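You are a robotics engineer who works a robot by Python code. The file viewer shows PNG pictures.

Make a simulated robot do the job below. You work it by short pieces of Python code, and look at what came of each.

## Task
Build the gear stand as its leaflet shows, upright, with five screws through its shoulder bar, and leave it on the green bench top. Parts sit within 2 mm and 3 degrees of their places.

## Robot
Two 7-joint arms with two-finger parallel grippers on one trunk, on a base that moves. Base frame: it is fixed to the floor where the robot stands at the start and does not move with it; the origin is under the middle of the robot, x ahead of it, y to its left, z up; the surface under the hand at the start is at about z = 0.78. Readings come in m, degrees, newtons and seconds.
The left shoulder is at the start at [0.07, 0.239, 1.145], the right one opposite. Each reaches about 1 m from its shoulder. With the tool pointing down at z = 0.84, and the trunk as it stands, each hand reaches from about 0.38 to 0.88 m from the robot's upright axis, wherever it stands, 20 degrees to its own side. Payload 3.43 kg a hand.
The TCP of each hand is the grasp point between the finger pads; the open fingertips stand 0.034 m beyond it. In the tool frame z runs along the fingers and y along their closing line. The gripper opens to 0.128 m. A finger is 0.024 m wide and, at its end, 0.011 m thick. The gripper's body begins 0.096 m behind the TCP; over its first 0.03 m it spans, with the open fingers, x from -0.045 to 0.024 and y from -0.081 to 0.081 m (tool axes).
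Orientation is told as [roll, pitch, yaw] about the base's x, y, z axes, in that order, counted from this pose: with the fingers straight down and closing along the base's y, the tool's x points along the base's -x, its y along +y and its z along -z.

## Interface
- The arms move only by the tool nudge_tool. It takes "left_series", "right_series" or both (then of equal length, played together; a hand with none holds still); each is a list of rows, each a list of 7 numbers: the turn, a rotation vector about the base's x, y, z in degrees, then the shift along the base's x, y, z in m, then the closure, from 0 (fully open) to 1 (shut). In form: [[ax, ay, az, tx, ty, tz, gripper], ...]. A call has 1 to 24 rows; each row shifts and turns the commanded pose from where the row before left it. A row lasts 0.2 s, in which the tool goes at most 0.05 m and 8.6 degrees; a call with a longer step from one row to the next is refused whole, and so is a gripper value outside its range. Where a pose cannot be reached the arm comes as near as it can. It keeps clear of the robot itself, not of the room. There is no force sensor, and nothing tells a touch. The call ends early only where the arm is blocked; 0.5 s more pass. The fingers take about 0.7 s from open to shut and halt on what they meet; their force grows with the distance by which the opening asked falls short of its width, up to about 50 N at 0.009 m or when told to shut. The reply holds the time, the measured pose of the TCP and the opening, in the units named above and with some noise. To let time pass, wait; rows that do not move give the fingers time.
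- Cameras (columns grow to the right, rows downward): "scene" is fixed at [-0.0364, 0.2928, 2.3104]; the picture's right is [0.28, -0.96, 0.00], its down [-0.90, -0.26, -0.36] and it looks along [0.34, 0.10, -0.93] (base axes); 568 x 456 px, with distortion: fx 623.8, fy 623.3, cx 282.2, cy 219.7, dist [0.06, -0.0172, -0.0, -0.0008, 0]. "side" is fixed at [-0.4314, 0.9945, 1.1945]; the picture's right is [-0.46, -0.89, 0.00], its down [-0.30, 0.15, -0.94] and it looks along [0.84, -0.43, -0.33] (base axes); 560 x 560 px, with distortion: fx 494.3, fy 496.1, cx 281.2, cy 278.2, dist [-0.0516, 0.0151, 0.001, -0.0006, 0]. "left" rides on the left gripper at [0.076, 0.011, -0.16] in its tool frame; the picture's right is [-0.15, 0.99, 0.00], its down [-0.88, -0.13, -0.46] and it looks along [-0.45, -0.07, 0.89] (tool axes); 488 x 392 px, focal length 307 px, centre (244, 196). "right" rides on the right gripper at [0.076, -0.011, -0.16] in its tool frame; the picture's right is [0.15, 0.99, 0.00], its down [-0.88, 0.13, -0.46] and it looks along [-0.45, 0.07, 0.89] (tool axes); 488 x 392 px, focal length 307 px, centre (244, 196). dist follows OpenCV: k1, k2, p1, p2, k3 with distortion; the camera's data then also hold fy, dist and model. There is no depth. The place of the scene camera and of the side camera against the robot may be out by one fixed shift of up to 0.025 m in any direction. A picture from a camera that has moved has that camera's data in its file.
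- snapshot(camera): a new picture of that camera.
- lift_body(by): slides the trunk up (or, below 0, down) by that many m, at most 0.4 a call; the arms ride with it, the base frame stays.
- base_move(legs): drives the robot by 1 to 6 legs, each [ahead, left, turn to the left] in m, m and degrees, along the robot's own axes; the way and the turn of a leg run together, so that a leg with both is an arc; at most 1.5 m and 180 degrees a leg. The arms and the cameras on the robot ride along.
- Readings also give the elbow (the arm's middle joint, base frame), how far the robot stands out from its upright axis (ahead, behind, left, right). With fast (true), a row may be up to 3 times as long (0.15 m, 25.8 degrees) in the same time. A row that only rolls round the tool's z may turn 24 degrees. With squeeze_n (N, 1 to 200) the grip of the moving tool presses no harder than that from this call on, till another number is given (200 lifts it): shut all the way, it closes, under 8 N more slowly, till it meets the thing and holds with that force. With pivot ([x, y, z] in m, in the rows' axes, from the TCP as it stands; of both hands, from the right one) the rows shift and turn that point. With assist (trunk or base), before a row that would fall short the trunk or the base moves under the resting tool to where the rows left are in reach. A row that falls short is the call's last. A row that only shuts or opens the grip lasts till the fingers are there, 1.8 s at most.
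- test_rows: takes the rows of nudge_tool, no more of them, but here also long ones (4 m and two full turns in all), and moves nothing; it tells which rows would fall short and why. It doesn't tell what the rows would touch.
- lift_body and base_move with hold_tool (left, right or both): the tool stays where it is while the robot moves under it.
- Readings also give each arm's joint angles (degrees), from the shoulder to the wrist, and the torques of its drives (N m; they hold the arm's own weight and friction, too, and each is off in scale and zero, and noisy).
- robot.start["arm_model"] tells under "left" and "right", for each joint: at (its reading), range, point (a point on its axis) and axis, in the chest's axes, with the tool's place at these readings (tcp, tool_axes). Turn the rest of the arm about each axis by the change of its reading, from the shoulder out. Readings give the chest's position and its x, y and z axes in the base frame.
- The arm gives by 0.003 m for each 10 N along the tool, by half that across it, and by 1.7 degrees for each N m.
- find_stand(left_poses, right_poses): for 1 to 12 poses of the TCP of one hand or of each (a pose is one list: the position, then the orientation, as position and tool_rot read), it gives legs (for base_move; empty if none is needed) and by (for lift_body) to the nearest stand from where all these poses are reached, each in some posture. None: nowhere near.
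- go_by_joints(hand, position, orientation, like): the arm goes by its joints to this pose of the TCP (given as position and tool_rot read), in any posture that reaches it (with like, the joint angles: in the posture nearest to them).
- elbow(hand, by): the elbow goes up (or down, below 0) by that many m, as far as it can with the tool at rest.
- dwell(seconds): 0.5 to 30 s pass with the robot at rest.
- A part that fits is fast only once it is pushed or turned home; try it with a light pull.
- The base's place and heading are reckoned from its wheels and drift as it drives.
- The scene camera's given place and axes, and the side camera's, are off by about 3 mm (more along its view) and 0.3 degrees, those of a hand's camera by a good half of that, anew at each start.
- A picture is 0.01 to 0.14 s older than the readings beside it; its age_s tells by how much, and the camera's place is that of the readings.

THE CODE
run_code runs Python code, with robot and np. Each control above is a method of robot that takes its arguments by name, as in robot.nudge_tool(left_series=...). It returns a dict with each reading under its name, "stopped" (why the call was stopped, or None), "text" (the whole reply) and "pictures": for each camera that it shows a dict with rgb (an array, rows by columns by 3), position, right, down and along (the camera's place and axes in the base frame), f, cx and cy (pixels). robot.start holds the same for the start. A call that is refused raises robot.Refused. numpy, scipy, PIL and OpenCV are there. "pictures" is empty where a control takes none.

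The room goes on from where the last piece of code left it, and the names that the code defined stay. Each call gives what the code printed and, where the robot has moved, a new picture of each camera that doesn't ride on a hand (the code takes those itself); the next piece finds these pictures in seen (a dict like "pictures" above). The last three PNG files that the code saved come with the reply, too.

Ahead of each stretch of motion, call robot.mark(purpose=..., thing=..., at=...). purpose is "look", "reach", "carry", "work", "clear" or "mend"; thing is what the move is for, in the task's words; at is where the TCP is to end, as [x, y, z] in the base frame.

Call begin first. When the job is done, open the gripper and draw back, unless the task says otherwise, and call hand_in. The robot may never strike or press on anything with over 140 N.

Request:
begin()

```text
The code runs in /workdir/runs/start0.
clock: 0.0
left_position: [0.3447, 0.4994, 1.0309]
left_tool_rot: [-0.1, 0.1, 0.0]
left_finger_gap: 0.1281
left_joint angles: [20.1, 117.7, -18.2, 129.6, 112.8, -76.7, 27.6]
left_joint torques: [4.62, 24.73, 10.72, -3.59, 0.18, -0.15, -0.1]
left_elbow: [0.0348, 0.6236, 1.3323]
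right_position: [0.5836, 0.1136, 1.1182]
right_tool_rot: [-0.1, 0.0, 0.0]
right_finger_gap: 0.128
right_joint angles: [97.9, -3.4, -66.1, 73.8, 91.2, -114.5, 79.2]
right_joint torques: [27.99, 1.21, 8.88, -0.08, -0.06, -0.08, -0.09]
right_elbow: [0.4916, -0.1839, 1.2153]
trunk travel left (down, up): [-0.625, 0.315]
robot x, y, heading: [-0.0013, 0.0003, 0.0]
stands out: [0.63, 0.299, 0.712, 0.301]
chest position: [0.004, 0.0031, 1.1439]
chest axes: [[1.0, 0.0, -0.0031], [0.0, 1.0, -0.0023], [0.0031, 0.0023, 1.0]]
at 0 s; pictures: scene, side
```

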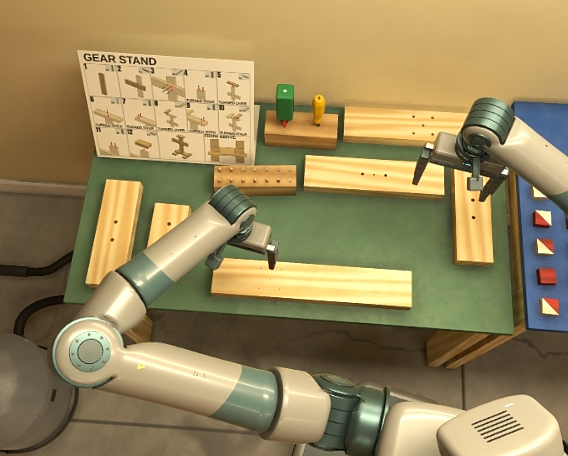

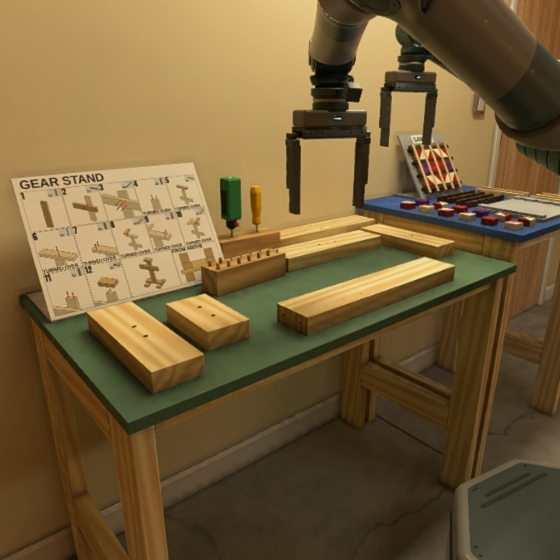

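```python
from PIL import Image
import cv2, json
print(robot.start.keys())
for k,v in robot.start.items():
    if k not in ('pictures','text'): print(k, v)
def save(p,name,scale=1,crop=None):
    im=Image.fromarray(p['rgb'] if isinstance(p,dict) else p)
    if crop: im=im.crop(crop)
    if scale!=1: im=im.resize((int(im.width*scale),int(im.height*scale)),Image.BICUBIC)
    im.save(name)
P=robot.start['pictures']
for k,v in P.items():
    print(k,{a:(b if a!='rgb' else b.shape) for a,b in v.items()})
l=robot.snapshot(camera='left'); r=robot.snapshot(camera='right')
print(l.keys())
save(l['pictures']['left'],'l.png',2)
save(r['pictures']['right'],'r.png',2)
save(P['scene'],'s.png',5,(70,40,270,180))
```

```text
dict_keys(['stopped', 'text', 'clock', 'left_position', 'left_tool_rot', 'left_finger_gap', 'left_joint angles', 'left_joint torques', 'left_elbow', 'right_position', 'right_tool_rot', 'right_finger_gap', 'right_joint angles', 'right_joint torques', 'right_elbow', 'trunk travel left (down, up)', 'robot x, y, heading', 'stands out', 'chest position', 'chest axes', 'pictures', 'arm_model'])
stopped None
clock 0.0
left_position [0.3447, 0.4994, 1.0309]
left_tool_rot [-0.1, 0.1, 0.0]
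left_finger_gap 0.1281
left_joint angles [20.1, 117.7, -18.2, 129.6, 112.8, -76.7, 27.6]
left_joint torques [4.62, 24.73, 10.72, -3.59, 0.18, -0.15, -0.1]
left_elbow [0.0348, 0.6236, 1.3323]
right_position [0.5836, 0.1136, 1.1182]
right_tool_rot [-0.1, 0.0, 0.0]
right_finger_gap 0.128
right_joint angles [97.9, -3.4, -66.1, 73.8, 91.2, -114.5, 79.2]
right_joint torques [27.99, 1.21, 8.88, -0.08, -0.06, -0.08, -0.09]
right_elbow [0.4916, -0.1839, 1.2153]
trunk travel left (down, up) [-0.625, 0.315]
robot x, y, heading [-0.0013, 0.0003, 0.0]
stands out [0.63, 0.299, 0.712, 0.301]
chest position [0.004, 0.0031, 1.1439]
chest axes [[1.0, 0.0, -0.0031], [0.0, 1.0, -0.0023], [0.0031, 0.0023, 1.0]]
arm_model {'left': {'at': [20.05, 117.74, -18.24, 129.55, 112.78, -76.74, 27.65], 'range': [[-66.0, 170.0], [-23.0, 147.0], [-147.0, 147.0], [2.0, 144.0], [-164.0, 164.0], [-115.0, 115.0], [-172.0, 172.0]], 'point': [[0.0664, 0.1606, 0.0009], [0.0664, 0.2368, 0.0011], [0.0457, 0.3504, 0.0575], [0.0297, 0.6202, 0.1914], [0.1391, 0.5969, 0.1795], [0.3368, 0.4938, 0.1277], [0.3371, 0.494, 0.0727]], 'axis': [[0.0, -1.0, -0.0023], [0.9383, -0.0008, 0.3458], [0.161, -0.884, -0.4388], [-0.003, 0.4442, -0.8959], [-0.8635, 0.4507, 0.2264], [-0.4638, -0.8859, -0.0055], [-0.0053, -0.0035, 1.0]], 'slides': [False, False, False, False, False, False, False], 'tcp': [0.338, 0.4946, -0.1083], 'tool_axes': [[-1.0, -0.0001, -0.0053], [-0.0002, 1.0, 0.0035], [0.0053, 0.0035, -1.0]]}, 'right': {'at': [97.88, -3.44, -66.06, 73.82, 91.24, -114.54, 79.19], 'range': [[-66.0, 170.0], [-23.0, 147.0], [-147.0, 147.0], [2.0, 144.0], [-164.0, 164.0], [-115.0, 115.0], [-172.0, 172.0]], 'point': [[0.0664, -0.166, 0.0002], [0.0664, -0.2421, 0.0], [0.1934, -0.2345, 0.018], [0.4862, -0.1868, 0.0729], [0.5364, -0.0972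, 0.1189], [0.575, 0.107, 0.2149], [0.5752, 0.1072, 0.1599]], 'axis': [[0.0, -1.0, -0.0023], [0.1402, 0.0023, -0.9901], [0.9883, 0.0597, 0.1401], [-0.104, -0.4071, 0.9074], [0.1686, 0.892, 0.4195], [0.9822, -0.1879, 0.0046], [0.0054, 0.0036, -1.0]], 'slides': [False, False, False, False, False, False, False], 'tcp': [0.5762, 0.1079, -0.0211], 'tool_axes': [[-1.0, 0.0003, -0.0054], [0.0003, 1.0, 0.0036], [0.0054, 0.0036, -1.0]]}}
scene {'position': array([-0.0364,  0.2928,  2.3104]), 'right': array([ 0.2769, -0.9609,  0.    ]), 'down': array([-0.8976, -0.2587, -0.357 ]), 'along': array([ 0.343 ,  0.0989, -0.9341]), 'f': 623.8, 'cx': 282.2, 'cy': 219.7, 'fy': 623.3, 'dist': array([ 0.06  , -0.0172, -0.    , -0.0008,  0.    ]), 'model': 'radial', 'age_s': 0.078, 'rgb': (456, 568, 3)}
right {'position': array([0.5086, 0.1024, 1.2771]), 'right': array([-1.469e-01,  9.892e-01, -5.000e-04]), 'down': array([0.8808, 0.1311, 0.455 ]), 'along': array([ 0.4501,  0.0664, -0.8905]), 'f': 306.9, 'cx': 244.0, 'cy': 196.0, 'age_s': 0.07, 'rgb': (392, 488, 3)}
left {'position': array([0.2686, 0.5109, 1.1907]), 'right': array([ 0.1486,  0.9889, -0.0017]), 'down': array([ 0.8798, -0.1314,  0.4569]), 'along': array([ 0.4516, -0.0692, -0.8896]), 'f': 306.9, 'cx': 244.0, 'cy': 196.0, 'age_s': 0.071, 'rgb': (392, 488, 3)}
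side {'position': array([-0.4314,  0.9945,  1.1945]), 'right': array([-0.4603, -0.8878,  0.    ]), 'down': array([-0.2955,  0.1532, -0.943 ]), 'along': array([ 0.8372, -0.434 , -0.3329]), 'f': 494.3, 'cx': 281.2, 'cy': 278.2, 'fy': 496.1, 'dist': array([-0.0516,  0.0151,  0.001 , -0.0006,  0.    ]), 'model': 'radial', 'age_s': 0.07, 'rgb': (560, 560, 3)}
dict_keys(['stopped', 'text', 'taken', 'pictures'])
at 0 s; pictures: l.png, r.png, s.png
```

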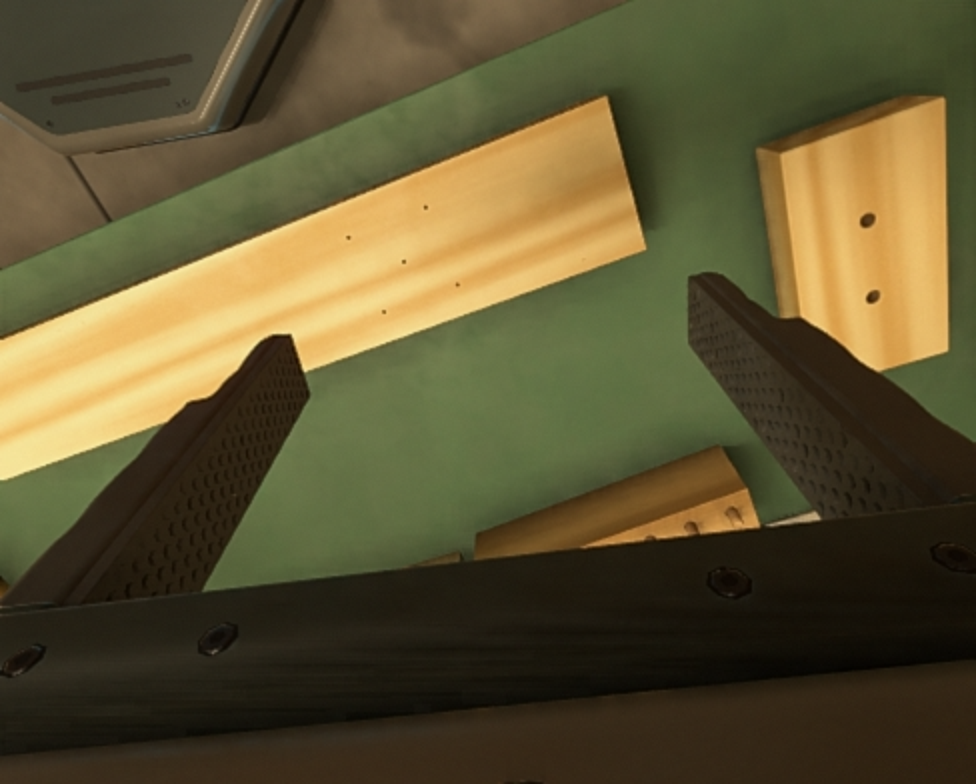

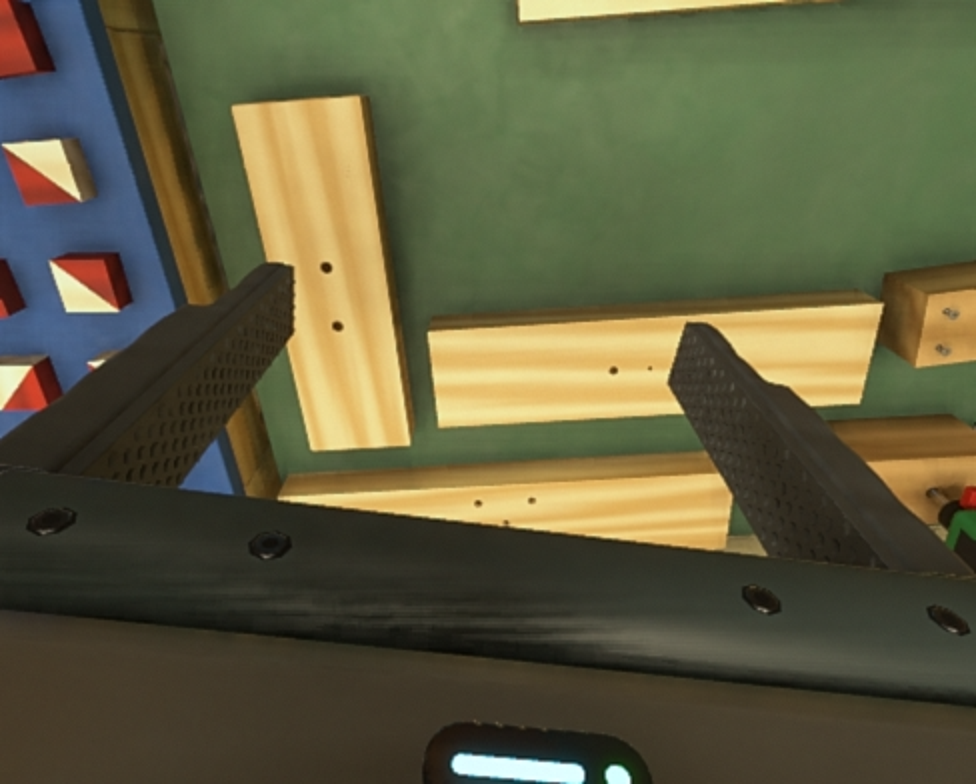

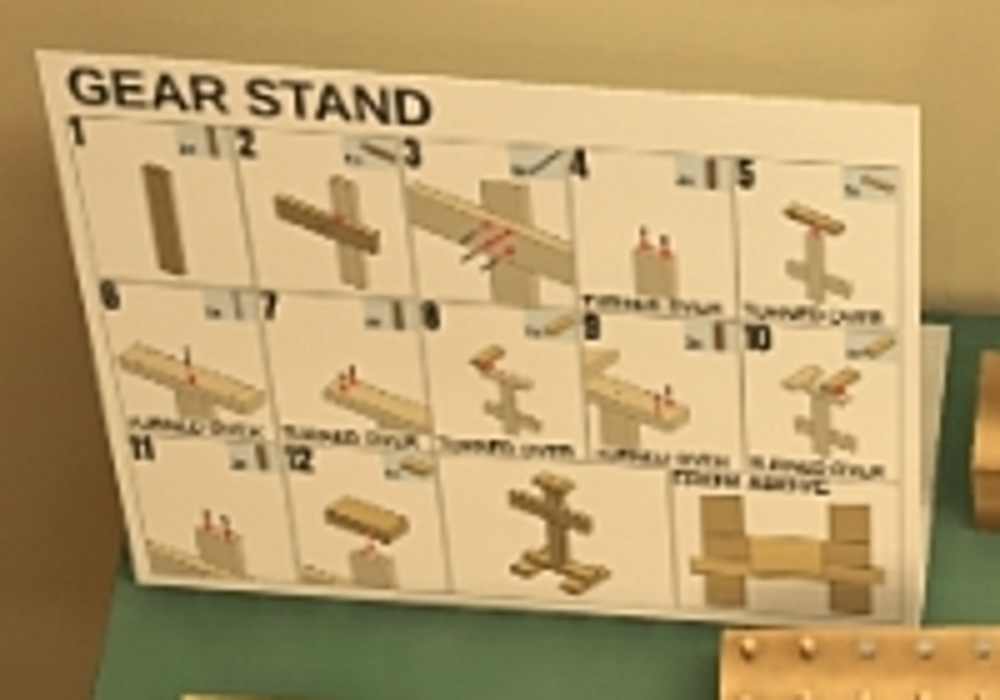

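```python
def avg(cam,n=8):
    ps=[robot.snapshot(camera=cam)['pictures'][cam] for i in range(n)]
    p=dict(ps[-1]); p['rgb']=np.clip(np.mean([q['rgb'].astype(float) for q in ps],0)+.5,0,255).astype(np.uint8)
    return p
S0=avg('scene',10); D0=avg('side',10); L0=avg('left',4); R0=avg('right',4)
save(D0,'d.png',5,(0,150,240,330))
save(D0,'d2.png',4,(180,160,520,370))
save(S0,'s.png',3,(50,40,530,350))
```

```text
at 0 s; pictures: d.png, d2.png, s.png
```

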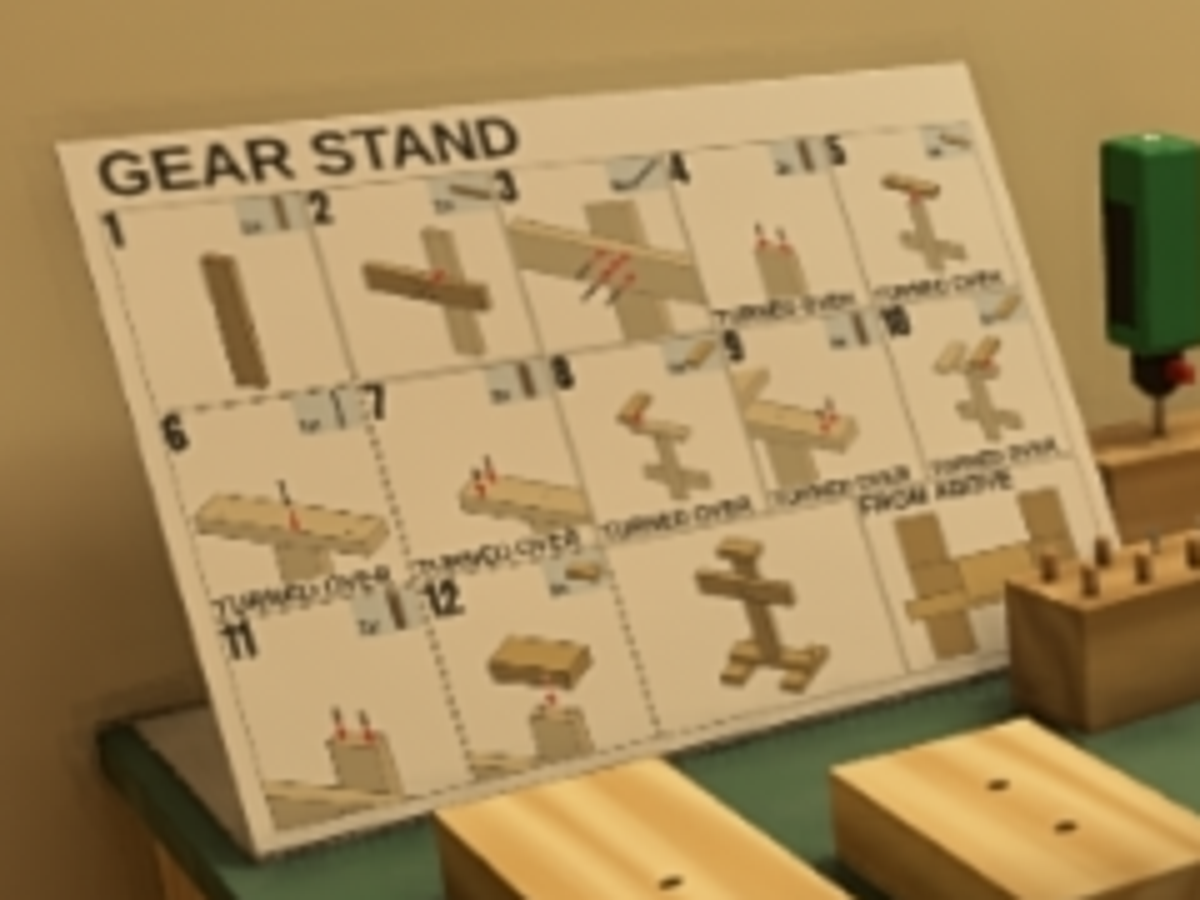

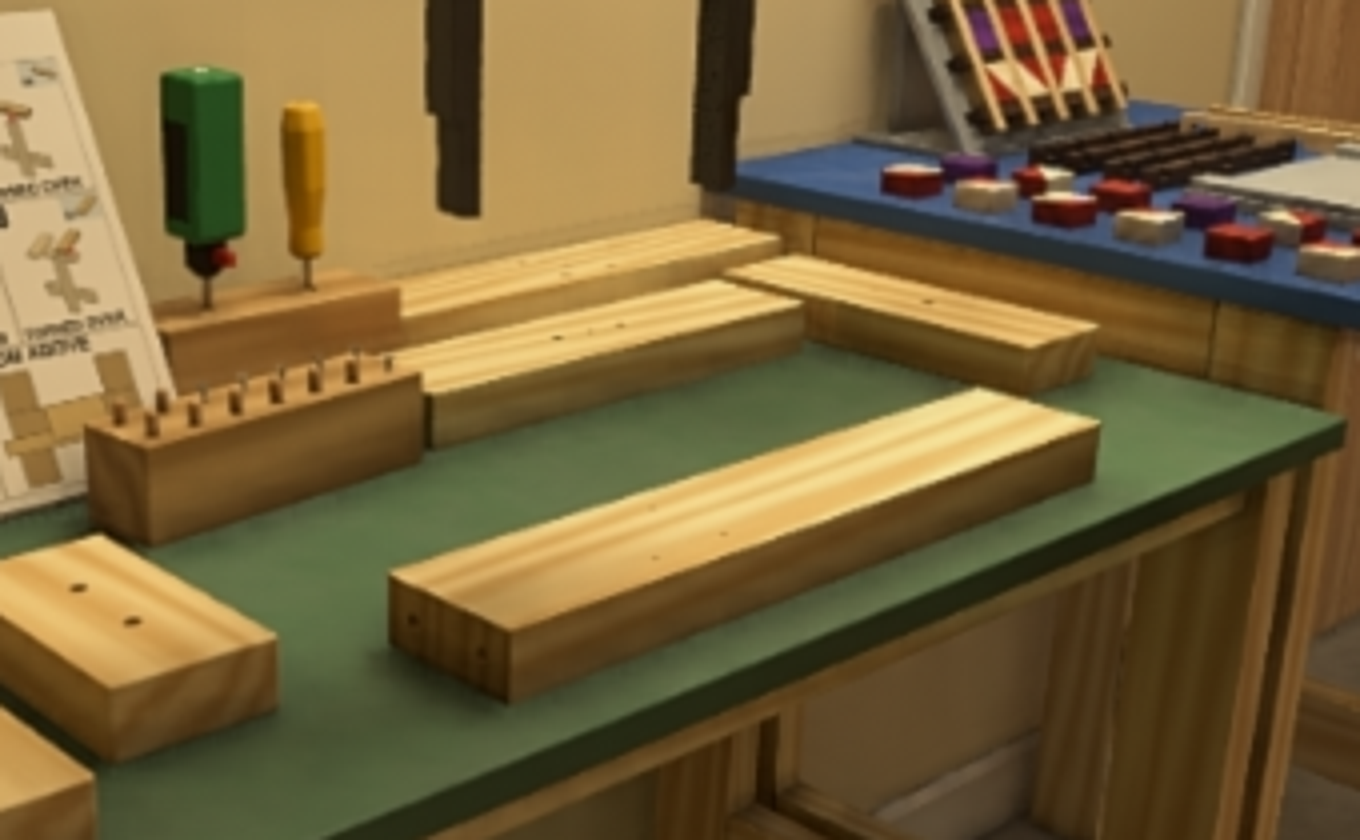

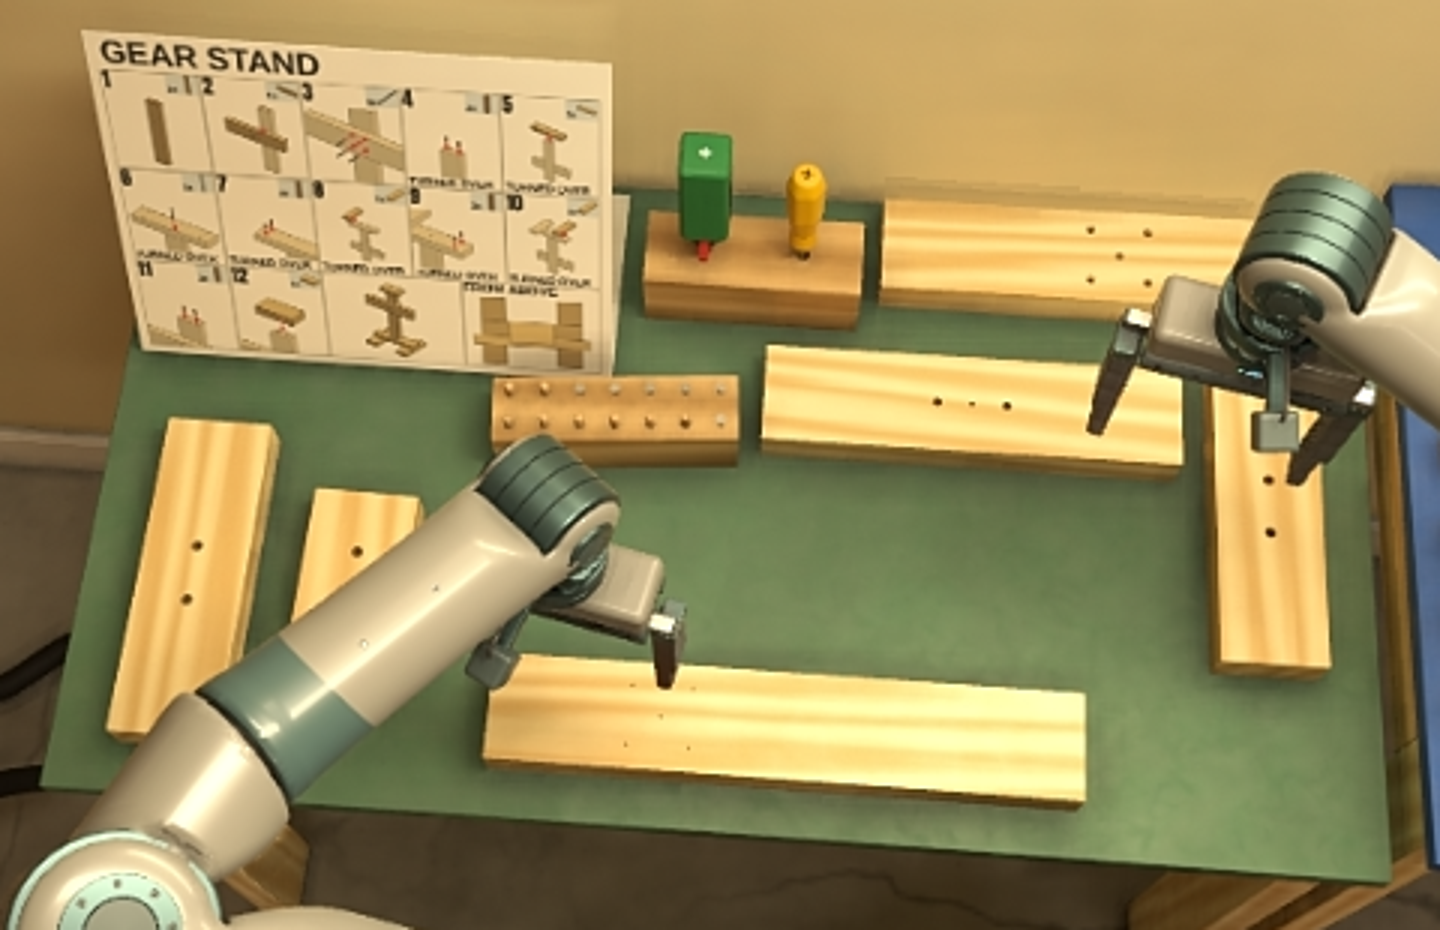

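```python
from scipy.spatial.transform import Rotation as Rot
from scipy.optimize import least_squares
np.set_printoptions(precision=4,suppress=True,linewidth=160)
def camK(p):
    K=np.array([[p['f'],0,p['cx']],[0,p.get('fy',p['f']),p['cy']],[0,0,1.]])
    d=np.array(p.get('dist',np.zeros(5)),float)
    R=np.array([p['right'],p['down'],p['along']],float)
    u,s,vt=np.linalg.svd(R); R=u@vt
    return K,d,R,np.array(p['position'],float)
def proj(p,X):
    K,d,R,c=camK(p); X=np.atleast_2d(np.array(X,float))
    Xc=(X-c)@R.T
    uv,_=cv2.projectPoints(Xc.reshape(-1,1,3),np.zeros(3),np.zeros(3),K,d)
    return uv.reshape(-1,2)
def ray(p,uv):
    K,d,R,c=camK(p)
    n=cv2.undistortPoints(np.array(uv,float).reshape(-1,1,2),K,d).reshape(-1,2)
    v=np.c_[n,np.ones(len(n))]@R
    return c,v/np.linalg.norm(v,axis=1)[:,None]
def onz(p,uv,z):
    c,v=ray(p,uv); t=(z-c[2])/v[:,2]
    return c+v*t[:,None]
def tri(obs):
    A=np.zeros((3,3));b=np.zeros(3);rs=[]
    for p,uv in obs:
        c,v=ray(p,uv);v=v[0];M=np.eye(3)-np.outer(v,v);A+=M;b+=M@c;rs.append((M,c))
    X=np.linalg.solve(A,b)
    return X,[round(float(np.linalg.norm(M@(X-c))),4) for M,c in rs]
def ortho(p,z,xr,yr,res=0.001):
    # top-down picture: up = +x, left = +y
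    xs=np.arange(xr[1],xr[0],-res);ys=np.arange(yr[1],yr[0],-res)
    Y,X=np.meshgrid(ys,xs)
    uv=proj(p,np.c_[X.ravel(),Y.ravel(),np.full(X.size,z)]).reshape(X.shape+(2,)).astype(np.float32)
    return cv2.remap(p['rgb'],uv[...,0],uv[...,1],cv2.INTER_CUBIC)
# post corners (top face)
def s3(u,v): return ((u+.5)/3+50-.5,(v+.5)/3+40-.5)
def d4(u,v): return ((u+.5)/4+180-.5,(v+.5)/4+160-.5)
def h2(u,v): return ((u+.5)/2-.5,(v+.5)/2-.5)
print('post near-left',tri([(S0,s3(484,758)),(D0,d4(511,632)),(L0,h2(608,96))]))
print('post far-left',tri([(D0,d4(389,574)),(L0,h2(646,250))]))
print('post near-right',tri([(S0,s3(1085,802)),(D0,d4(1100,424))]))
print('post far-right',tri([(S0,s3(1085,694)),(D0,d4(977,388)),(R0,h2(519,23))]))
print('post near-left bottom',onz(D0,d4(509,701),0.78))
print('cap hole',tri([(S0,s3(357,551)),(D0,d4(79,588)),(L0,h2(873,296))]))
print('cap hole2',tri([(D0,d4(132,622)),(L0,h2(868,219))]))
print('base hole',tri([(S0,s3(1007,406)),(D0,d4(621,326)),(R0,h2(613,370))]))
print('foot R corner',tri([(S0,s3(1331,666)),(D0,d4(1098,326)),(R0,h2(232,105))]))
print('bench corner',tri([(S0,s3(1391,880)),(D0,d4(1345,420))]))
```

```text
post near-left (array([0.2835, 0.5688, 0.8238]), [0.0061, 0.0012, 0.005])
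post far-left (array([0.3725, 0.5887, 0.8253]), [0.0013, 0.0013])
post near-right (array([0.3825, 0.0909, 0.824 ]), [0.0046, 0.0046])
post far-right (array([0.4716, 0.1121, 0.8256]), [0.0072, 0.002, 0.0055])
post near-left bottom [[0.3018 0.5593 0.78  ]]
cap hole (array([0.422 , 0.7272, 0.8249]), [0.0035, 0.0026, 0.001])
cap hole2 (array([0.3748, 0.7195, 0.8244]), [0.0005, 0.0005])
base hole (array([0.7034, 0.2305, 0.8262]), [0.005, 0.0033, 0.003])
foot R corner (array([ 0.5486, -0.0736,  0.8246]), [0.0086, 0.0021, 0.008])
bench corner (array([ 0.3998, -0.1645,  0.7844]), [0.0043, 0.0043])
at 0 s; pictures: none, as the robot has not moved
```

```python
def grid(img,xr,yr,res,step=0.05):
    img=img.copy()
    for x in np.arange(np.ceil(xr[0]/step)*step,xr[1],step):
        r=int(round((xr[1]-x)/res)); cv2.line(img,(0,r),(12,r),(255,0,255),1); cv2.putText(img,'%.2f'%x,(14,r+4),0,0.4,(255,255,255),1)
        for y in np.arange(np.ceil(yr[0]/step)*step,yr[1],step):
            c=int(round((yr[1]-y)/res)); cv2.drawMarker(img,(c,r),(0,0,255),cv2.MARKER_CROSS,5,1)
    for y in np.arange(np.ceil(yr[0]/step)*step,yr[1],step):
        c=int(round((yr[1]-y)/res)); cv2.line(img,(c,0),(c,12),(255,0,255),1); cv2.putText(img,'%.2f'%y,(c-14,24),0,0.4,(255,255,255),1)
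    return img
xr=(0.15,0.95);yr=(-0.25,1.0)
for n,p in (('s',S0),('l',L0),('r',R0)):
    save(grid(ortho(p,0.823,xr,yr,0.001),xr,yr,0.001),n+'.png')
```

```text
at 0 s; pictures: s.png, l.png, r.png
```

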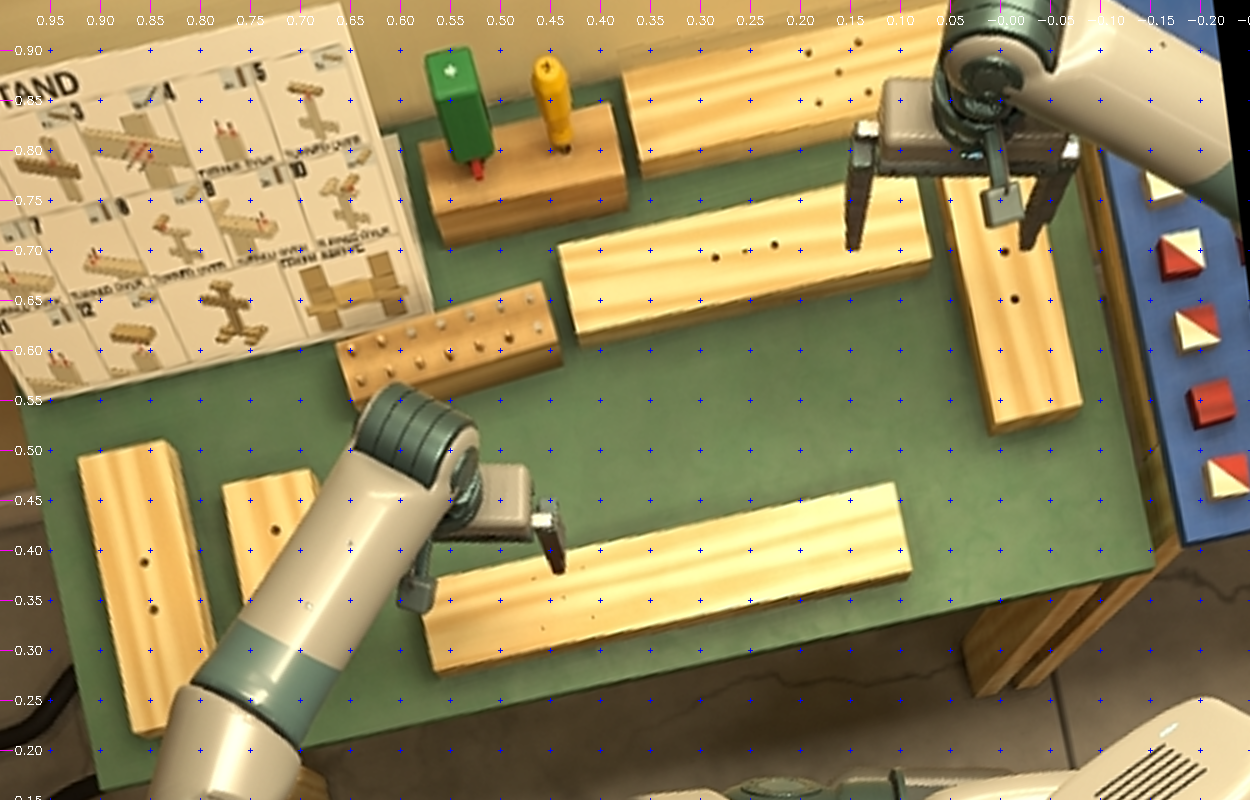

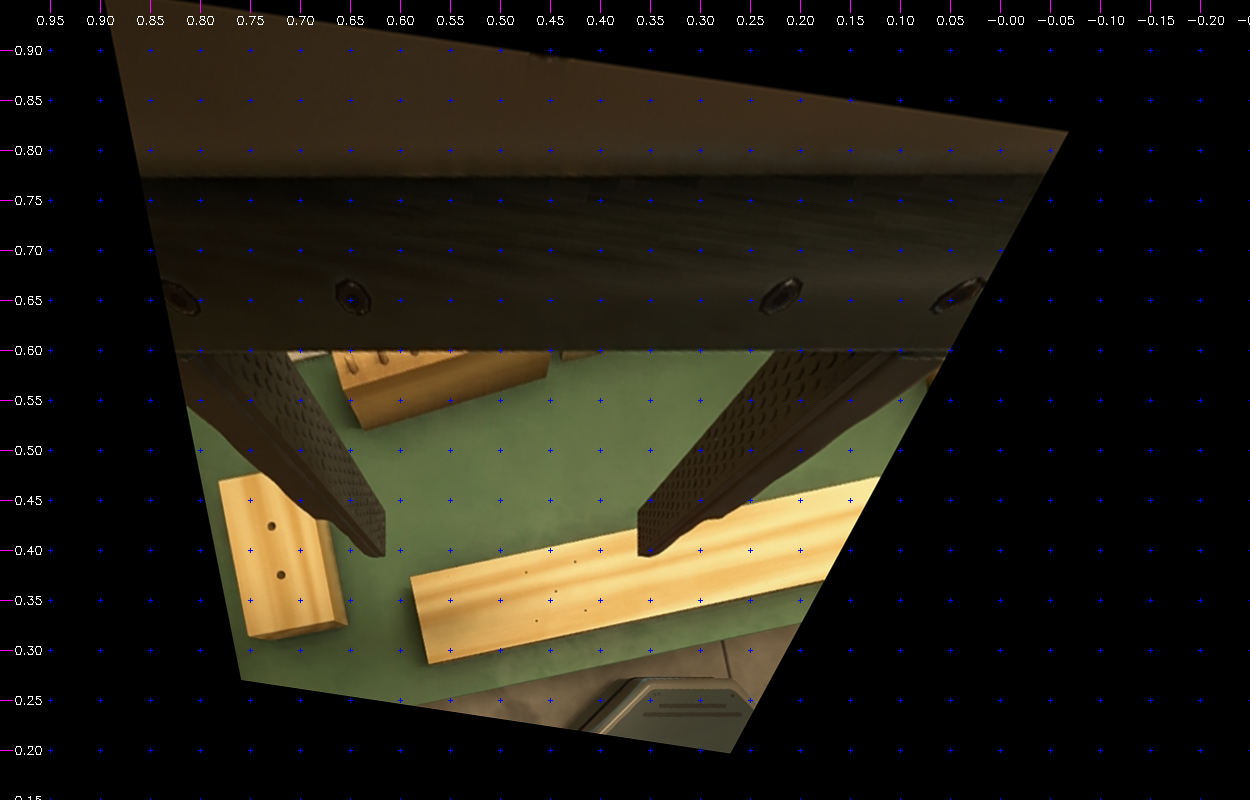

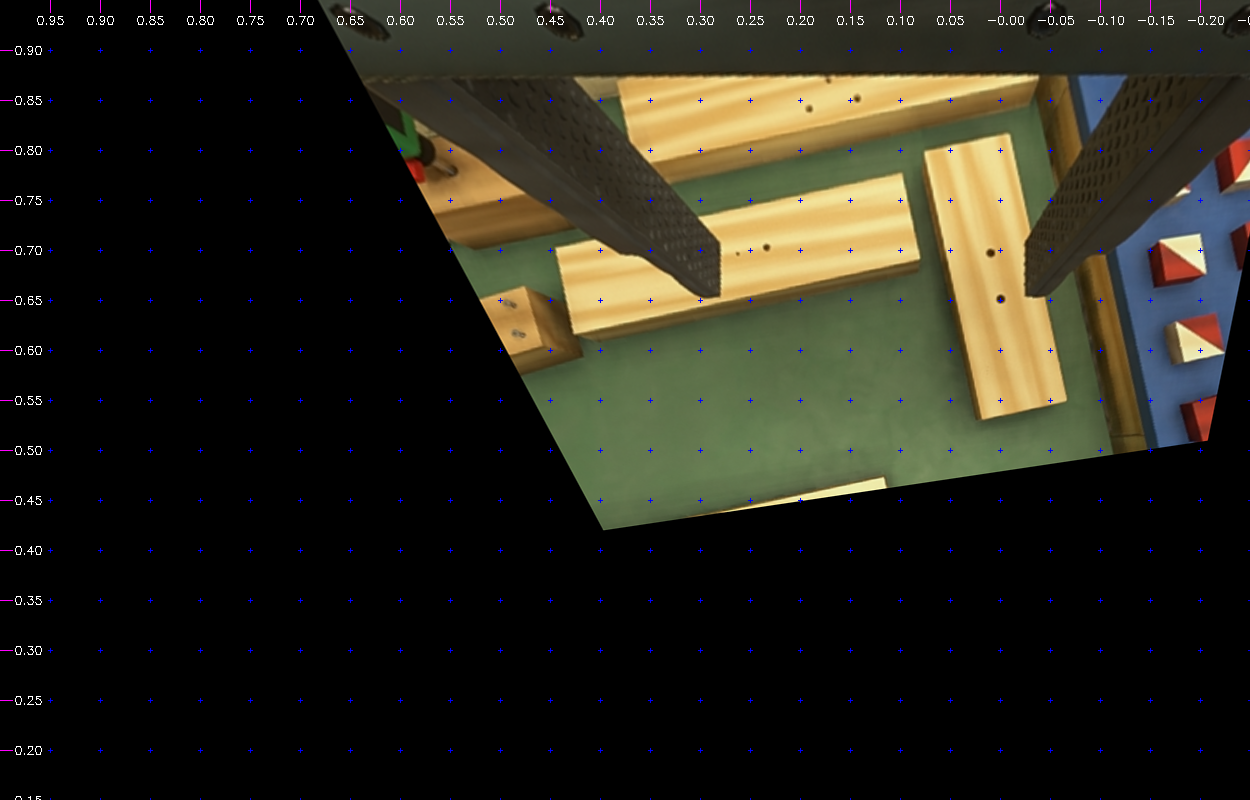

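```python
for i in range(4):
    r=robot.snapshot(camera='left'); p=r['pictures']['left']; print(p['position'],p['along'],p['age_s'],r['taken'])
print(r['text'])
t=robot.test_rows(left_series=[[0,0,0,0.0,0,0.01,0]])
print(t)
print([m for m in dir(robot) if not m.startswith('_')])
D1=avg('side',24); S1=avg('scene',24)
save(D1,'d.png',9,(190,165,300,305))
save(S1,'s.png',7,(200,70,360,205))
```

```text
[0.2686 0.5109 1.1907] [ 0.4516 -0.0692 -0.8896] 0.071 
[0.2686 0.5109 1.1907] [ 0.4516 -0.0692 -0.8896] 0.071 
[0.2686 0.5109 1.1907] [ 0.4516 -0.0692 -0.8896] 0.071 
[0.2686 0.5109 1.1907] [ 0.4516 -0.0692 -0.8896] 0.071 
taken
{'stopped': None, 'text': 'every row is in reach', 'every row is in reach': '', 'pictures': {}}
['Refused', 'start']
at 0 s; pictures: scene, side, d.png, s.png
```

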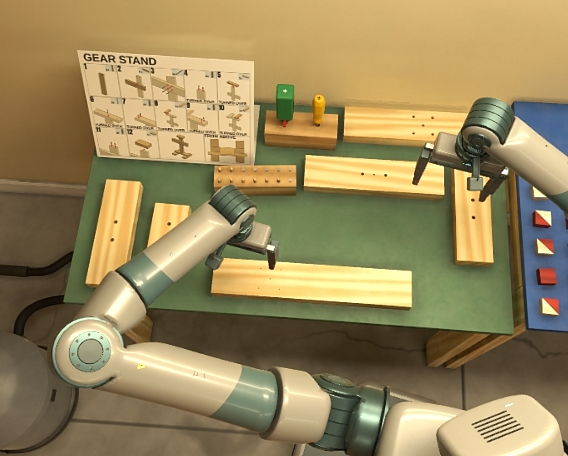

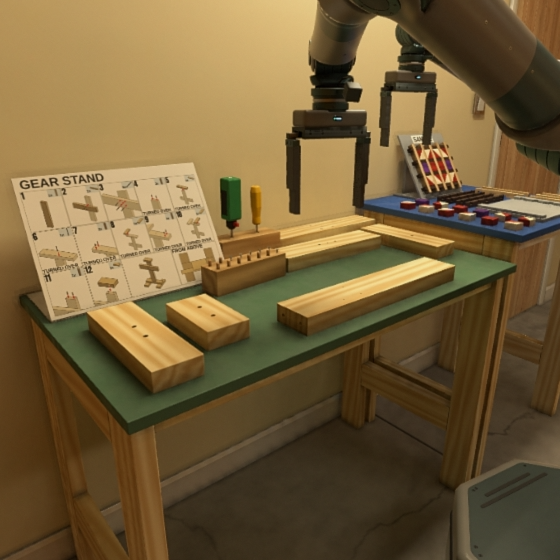

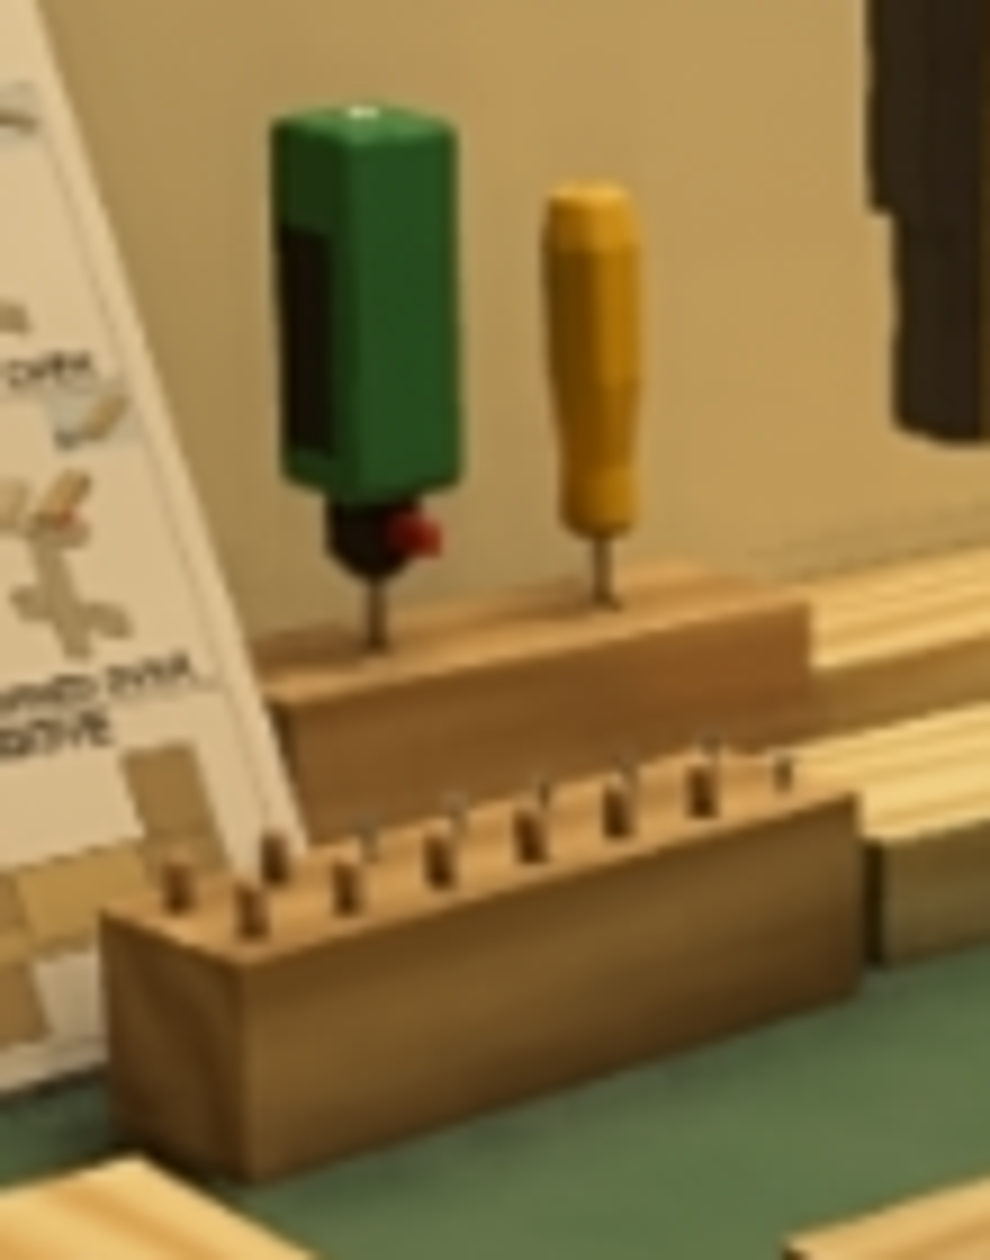

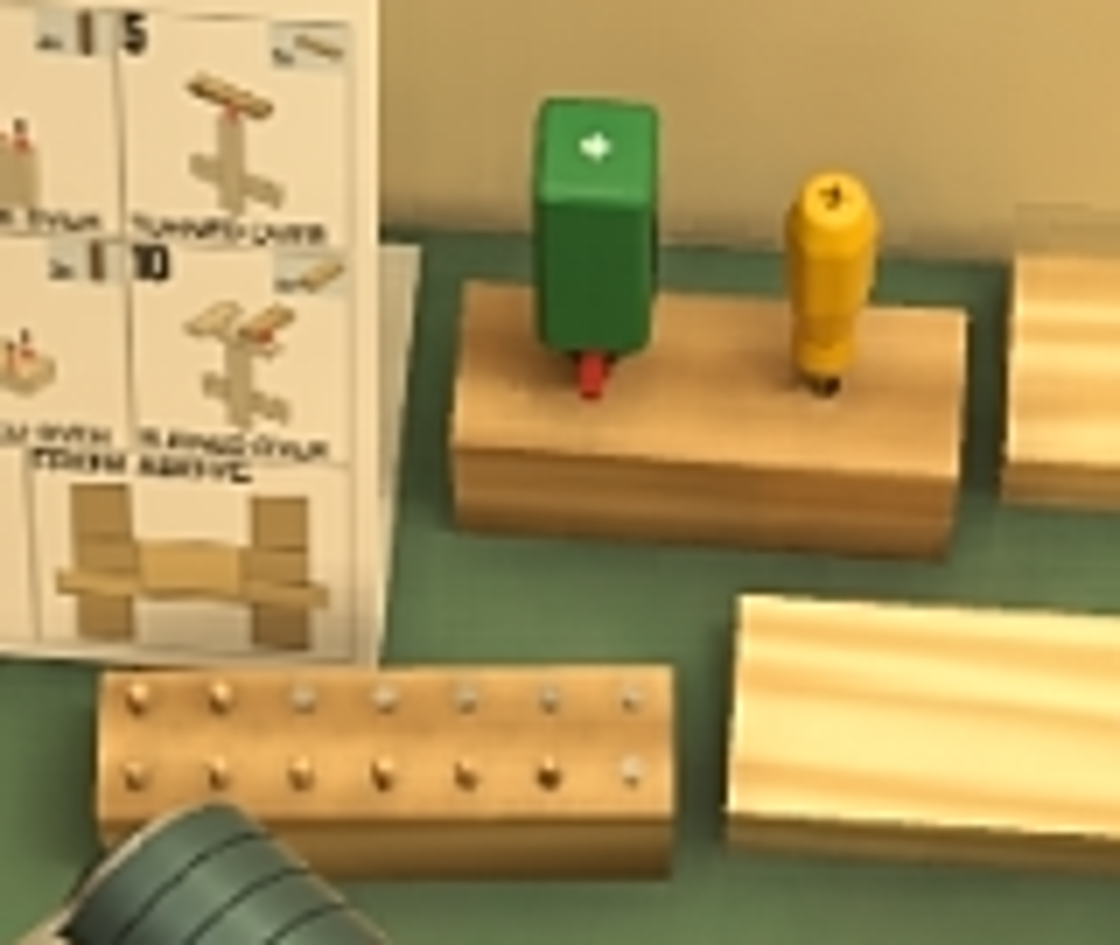

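```python
def sh(p,d):
    q=dict(p); q['position']=np.array(p['position'])+d; return q
pairs=[[(S0,s3(484,758)),(D0,d4(511,632)),(L0,h2(608,96))],
[(D0,d4(389,574)),(L0,h2(646,250))],
[(S0,s3(1085,802)),(D0,d4(1100,424))],
[(S0,s3(1085,694)),(D0,d4(977,388)),(R0,h2(519,23))],
[(S0,s3(357,551)),(D0,d4(79,588)),(L0,h2(873,296))],
[(D0,d4(132,622)),(L0,h2(868,219))],
[(S0,s3(1007,406)),(D0,d4(621,326)),(R0,h2(613,370))],
[(S0,s3(1331,666)),(D0,d4(1098,326)),(R0,h2(232,105))],
[(S0,s3(1270,533)),(D0,d4(929,301)),(R0,h2(326,267))],
[(S0,s3(661,716)),(L0,h2(404,261))],
[(S0,s3(1147,284)),(R0,h2(478,503))]]
def adj(p,x):
    q=dict(p); q['position']=np.array(p['position'])+x[:3]; R=Rot.from_rotvec(x[3:6]).as_matrix()
    for k in ('right','down','along'): q[k]=R@np.array(p[k])
    return q
X0=np.array([tri(o)[0] for o in pairs])
def f(x):
    cams={id(S0):adj(S0,x[:6]),id(D0):adj(D0,x[6:12]),id(L0):L0,id(R0):R0}
    X=x[12:].reshape(-1,3); r=[]
    for o,Xi in zip(pairs,X):
        for p,uv in o: r+=list((proj(cams[id(p)],Xi)[0]-uv)/0.7)
    r+=list(x[3:6]/0.005)+list(x[9:12]/0.005)+list((x[:3]-x[6:9])/0.005)+list(x[:3]/0.02)
    r+=list((X[:,2]-X[:,2].mean())/0.0003)
    return np.array(r)
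s=least_squares(f,np.r_[np.zeros(12),X0.ravel()]); print(s.x[:12],np.abs(s.fun).max()); print(s.x[12:].reshape(-1,3))
SA,DA=s.x[:6],s.x[6:12]
Sc=adj(S0,SA);Dc=adj(D0,DA)
def d9(u,v): return ((u+.5)/9+190-.5,(v+.5)/9+165-.5)
def s7(u,v): return ((u+.5)/7+200-.5,(v+.5)/7+70-.5)
for n,a,b in [('green top',s7(595,146),d9(363,112)),('yellow top',s7(833,195),d9(590,188)),('yellow hole',s7(824,388),d9(603,605)),('holder FL',s7(452,440),d9(290,705)),('holder FR',s7(960,468),d9(808,603)),
 ('rack FL',s7(97,820),d9(243,965)),('rack FR',s7(675,818),d9(858,793)),('rack BL',s7(102,672),d9(104,912)),('dowel F1 top',s7(133,770),d9(250,888)),('dowel B1 top',s7(137,692),d9(177,865)),('red',s7(591,388),d9(430,535)),
 ('bench FR',s3(1391,880),d4(1345,420)),('bench FL',s3(42,786),(130,425)),('leaf TR',s3(611,64),((966+.5)/5-.5,(62+.5)/5+149.5)),('leaf TL',s3(82,30),((55+.5)/5-.5,(141+.5)/5+149.5)),('leaf BL',s3(142,350),((255+.5)/5-.5,(858+.5)/5+149.5))]:
    print(n,tri([(Sc,a),(Dc,b)]))
print('wall floor',onz(Sc,[(2,191),(80,196)],0.0),'back edge',onz(Sc,[s7(420,232),s7(1000,268)],0.785))
```

```text
[ 0.0118  0.006  -0.0162  0.0033  0.002  -0.0011  0.0095  0.0058 -0.0109  0.0004  0.0001 -0.0053] 1.114007478542557
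[[ 0.2872  0.5738  0.8162]
 [ 0.3757  0.5916  0.8162]
 [ 0.3851  0.1005  0.8162]
 [ 0.4739  0.1172  0.8162]
 [ 0.4266  0.7327  0.8163]
 [ 0.3769  0.7236  0.8163]
 [ 0.7065  0.2358  0.8162]
 [ 0.5502 -0.0684  0.8163]
 [ 0.6534 -0.0019  0.8163]
 [ 0.3603  0.4441  0.8163]
 [ 0.8574  0.1438  0.8163]]
green top (array([0.7651, 0.5246, 1.0072]), [0.0001, 0.0001])
yellow top (array([0.7871, 0.4445, 0.977 ]), [0.0002, 0.0002])
yellow hole (array([0.7852, 0.4418, 0.8493]), [0.0013, 0.0013])
holder FL (array([0.7252, 0.5688, 0.849 ]), [0.0001, 0.0001])
holder FR (array([0.7659, 0.383 , 0.848 ]), [0.0005, 0.0005])
rack FL (array([0.5457, 0.6508, 0.8382]), [0.0004, 0.0004])
rack FR (array([0.6051, 0.4494, 0.8377]), [0.0013, 0.0013])
rack BL (array([0.6026, 0.6671, 0.838 ]), [0.0002, 0.0002])
dowel F1 top (array([0.5632, 0.6415, 0.8513]), [0.0007, 0.0007])
dowel B1 top (array([0.5936, 0.6498, 0.85  ]), [0.0004, 0.0004])
red (array([0.7387, 0.5187, 0.8897]), [0.0003, 0.0003])
bench FR (array([ 0.4015, -0.1533,  0.7757]), [0.0001, 0.0001])
bench FL (array([0.174 , 0.9216, 0.7733]), [0.0012, 0.0012])
leaf TR (array([0.7978, 0.6104, 1.0465]), [0.0002, 0.0002])
leaf TL (array([0.7121, 1.0208, 1.0466]), [0.0013, 0.0013])
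leaf BL (array([0.566 , 0.9919, 0.7838]), [0.0012, 0.0012])
wall floor [[0.6254 1.6497 0.    ]
 [0.6897 1.3481 0.    ]] back edge [[0.8443 0.6195 0.785 ]
 [0.8913 0.3939 0.785 ]]
at 0 s; pictures: none, as the robot has not moved
```

```python
save(S0,'s.png',7,(0,140,130,240))
save(D0,'d.png',6,(250,50,460,230))
save(D0,'d2.png',3,(0,280,400,560))
TH=np.radians(11.9); O=np.array([0.4025,-0.153,0]); 
U=np.array([np.cos(TH),np.sin(TH),0]);V=np.array([-np.sin(TH),np.cos(TH),0]);Z=np.array([0,0,1.])
RB=np.c_[U,V,Z]
def toB(X): return (np.array(X)-O)@RB
def frB(X): return np.array(X)@RB.T+O
print(toB(s.x[12:].reshape(-1,3)))
```

```text
[[0.037  0.735  0.8162]
 [0.1273 0.7341 0.8162]
 [0.0352 0.2516 0.8162]
 [0.1256 0.2497 0.8162]
 [0.2063 0.8617 0.8163]
 [0.1557 0.8631 0.8163]
 [0.3776 0.3177 0.8162]
 [0.162  0.0523 0.8163]
 [0.2767 0.0961 0.8163]
 [0.0819 0.593  0.8163]
 [0.5064 0.1966 0.8163]]
at 0 s; pictures: s.png, d.png, d2.png
```

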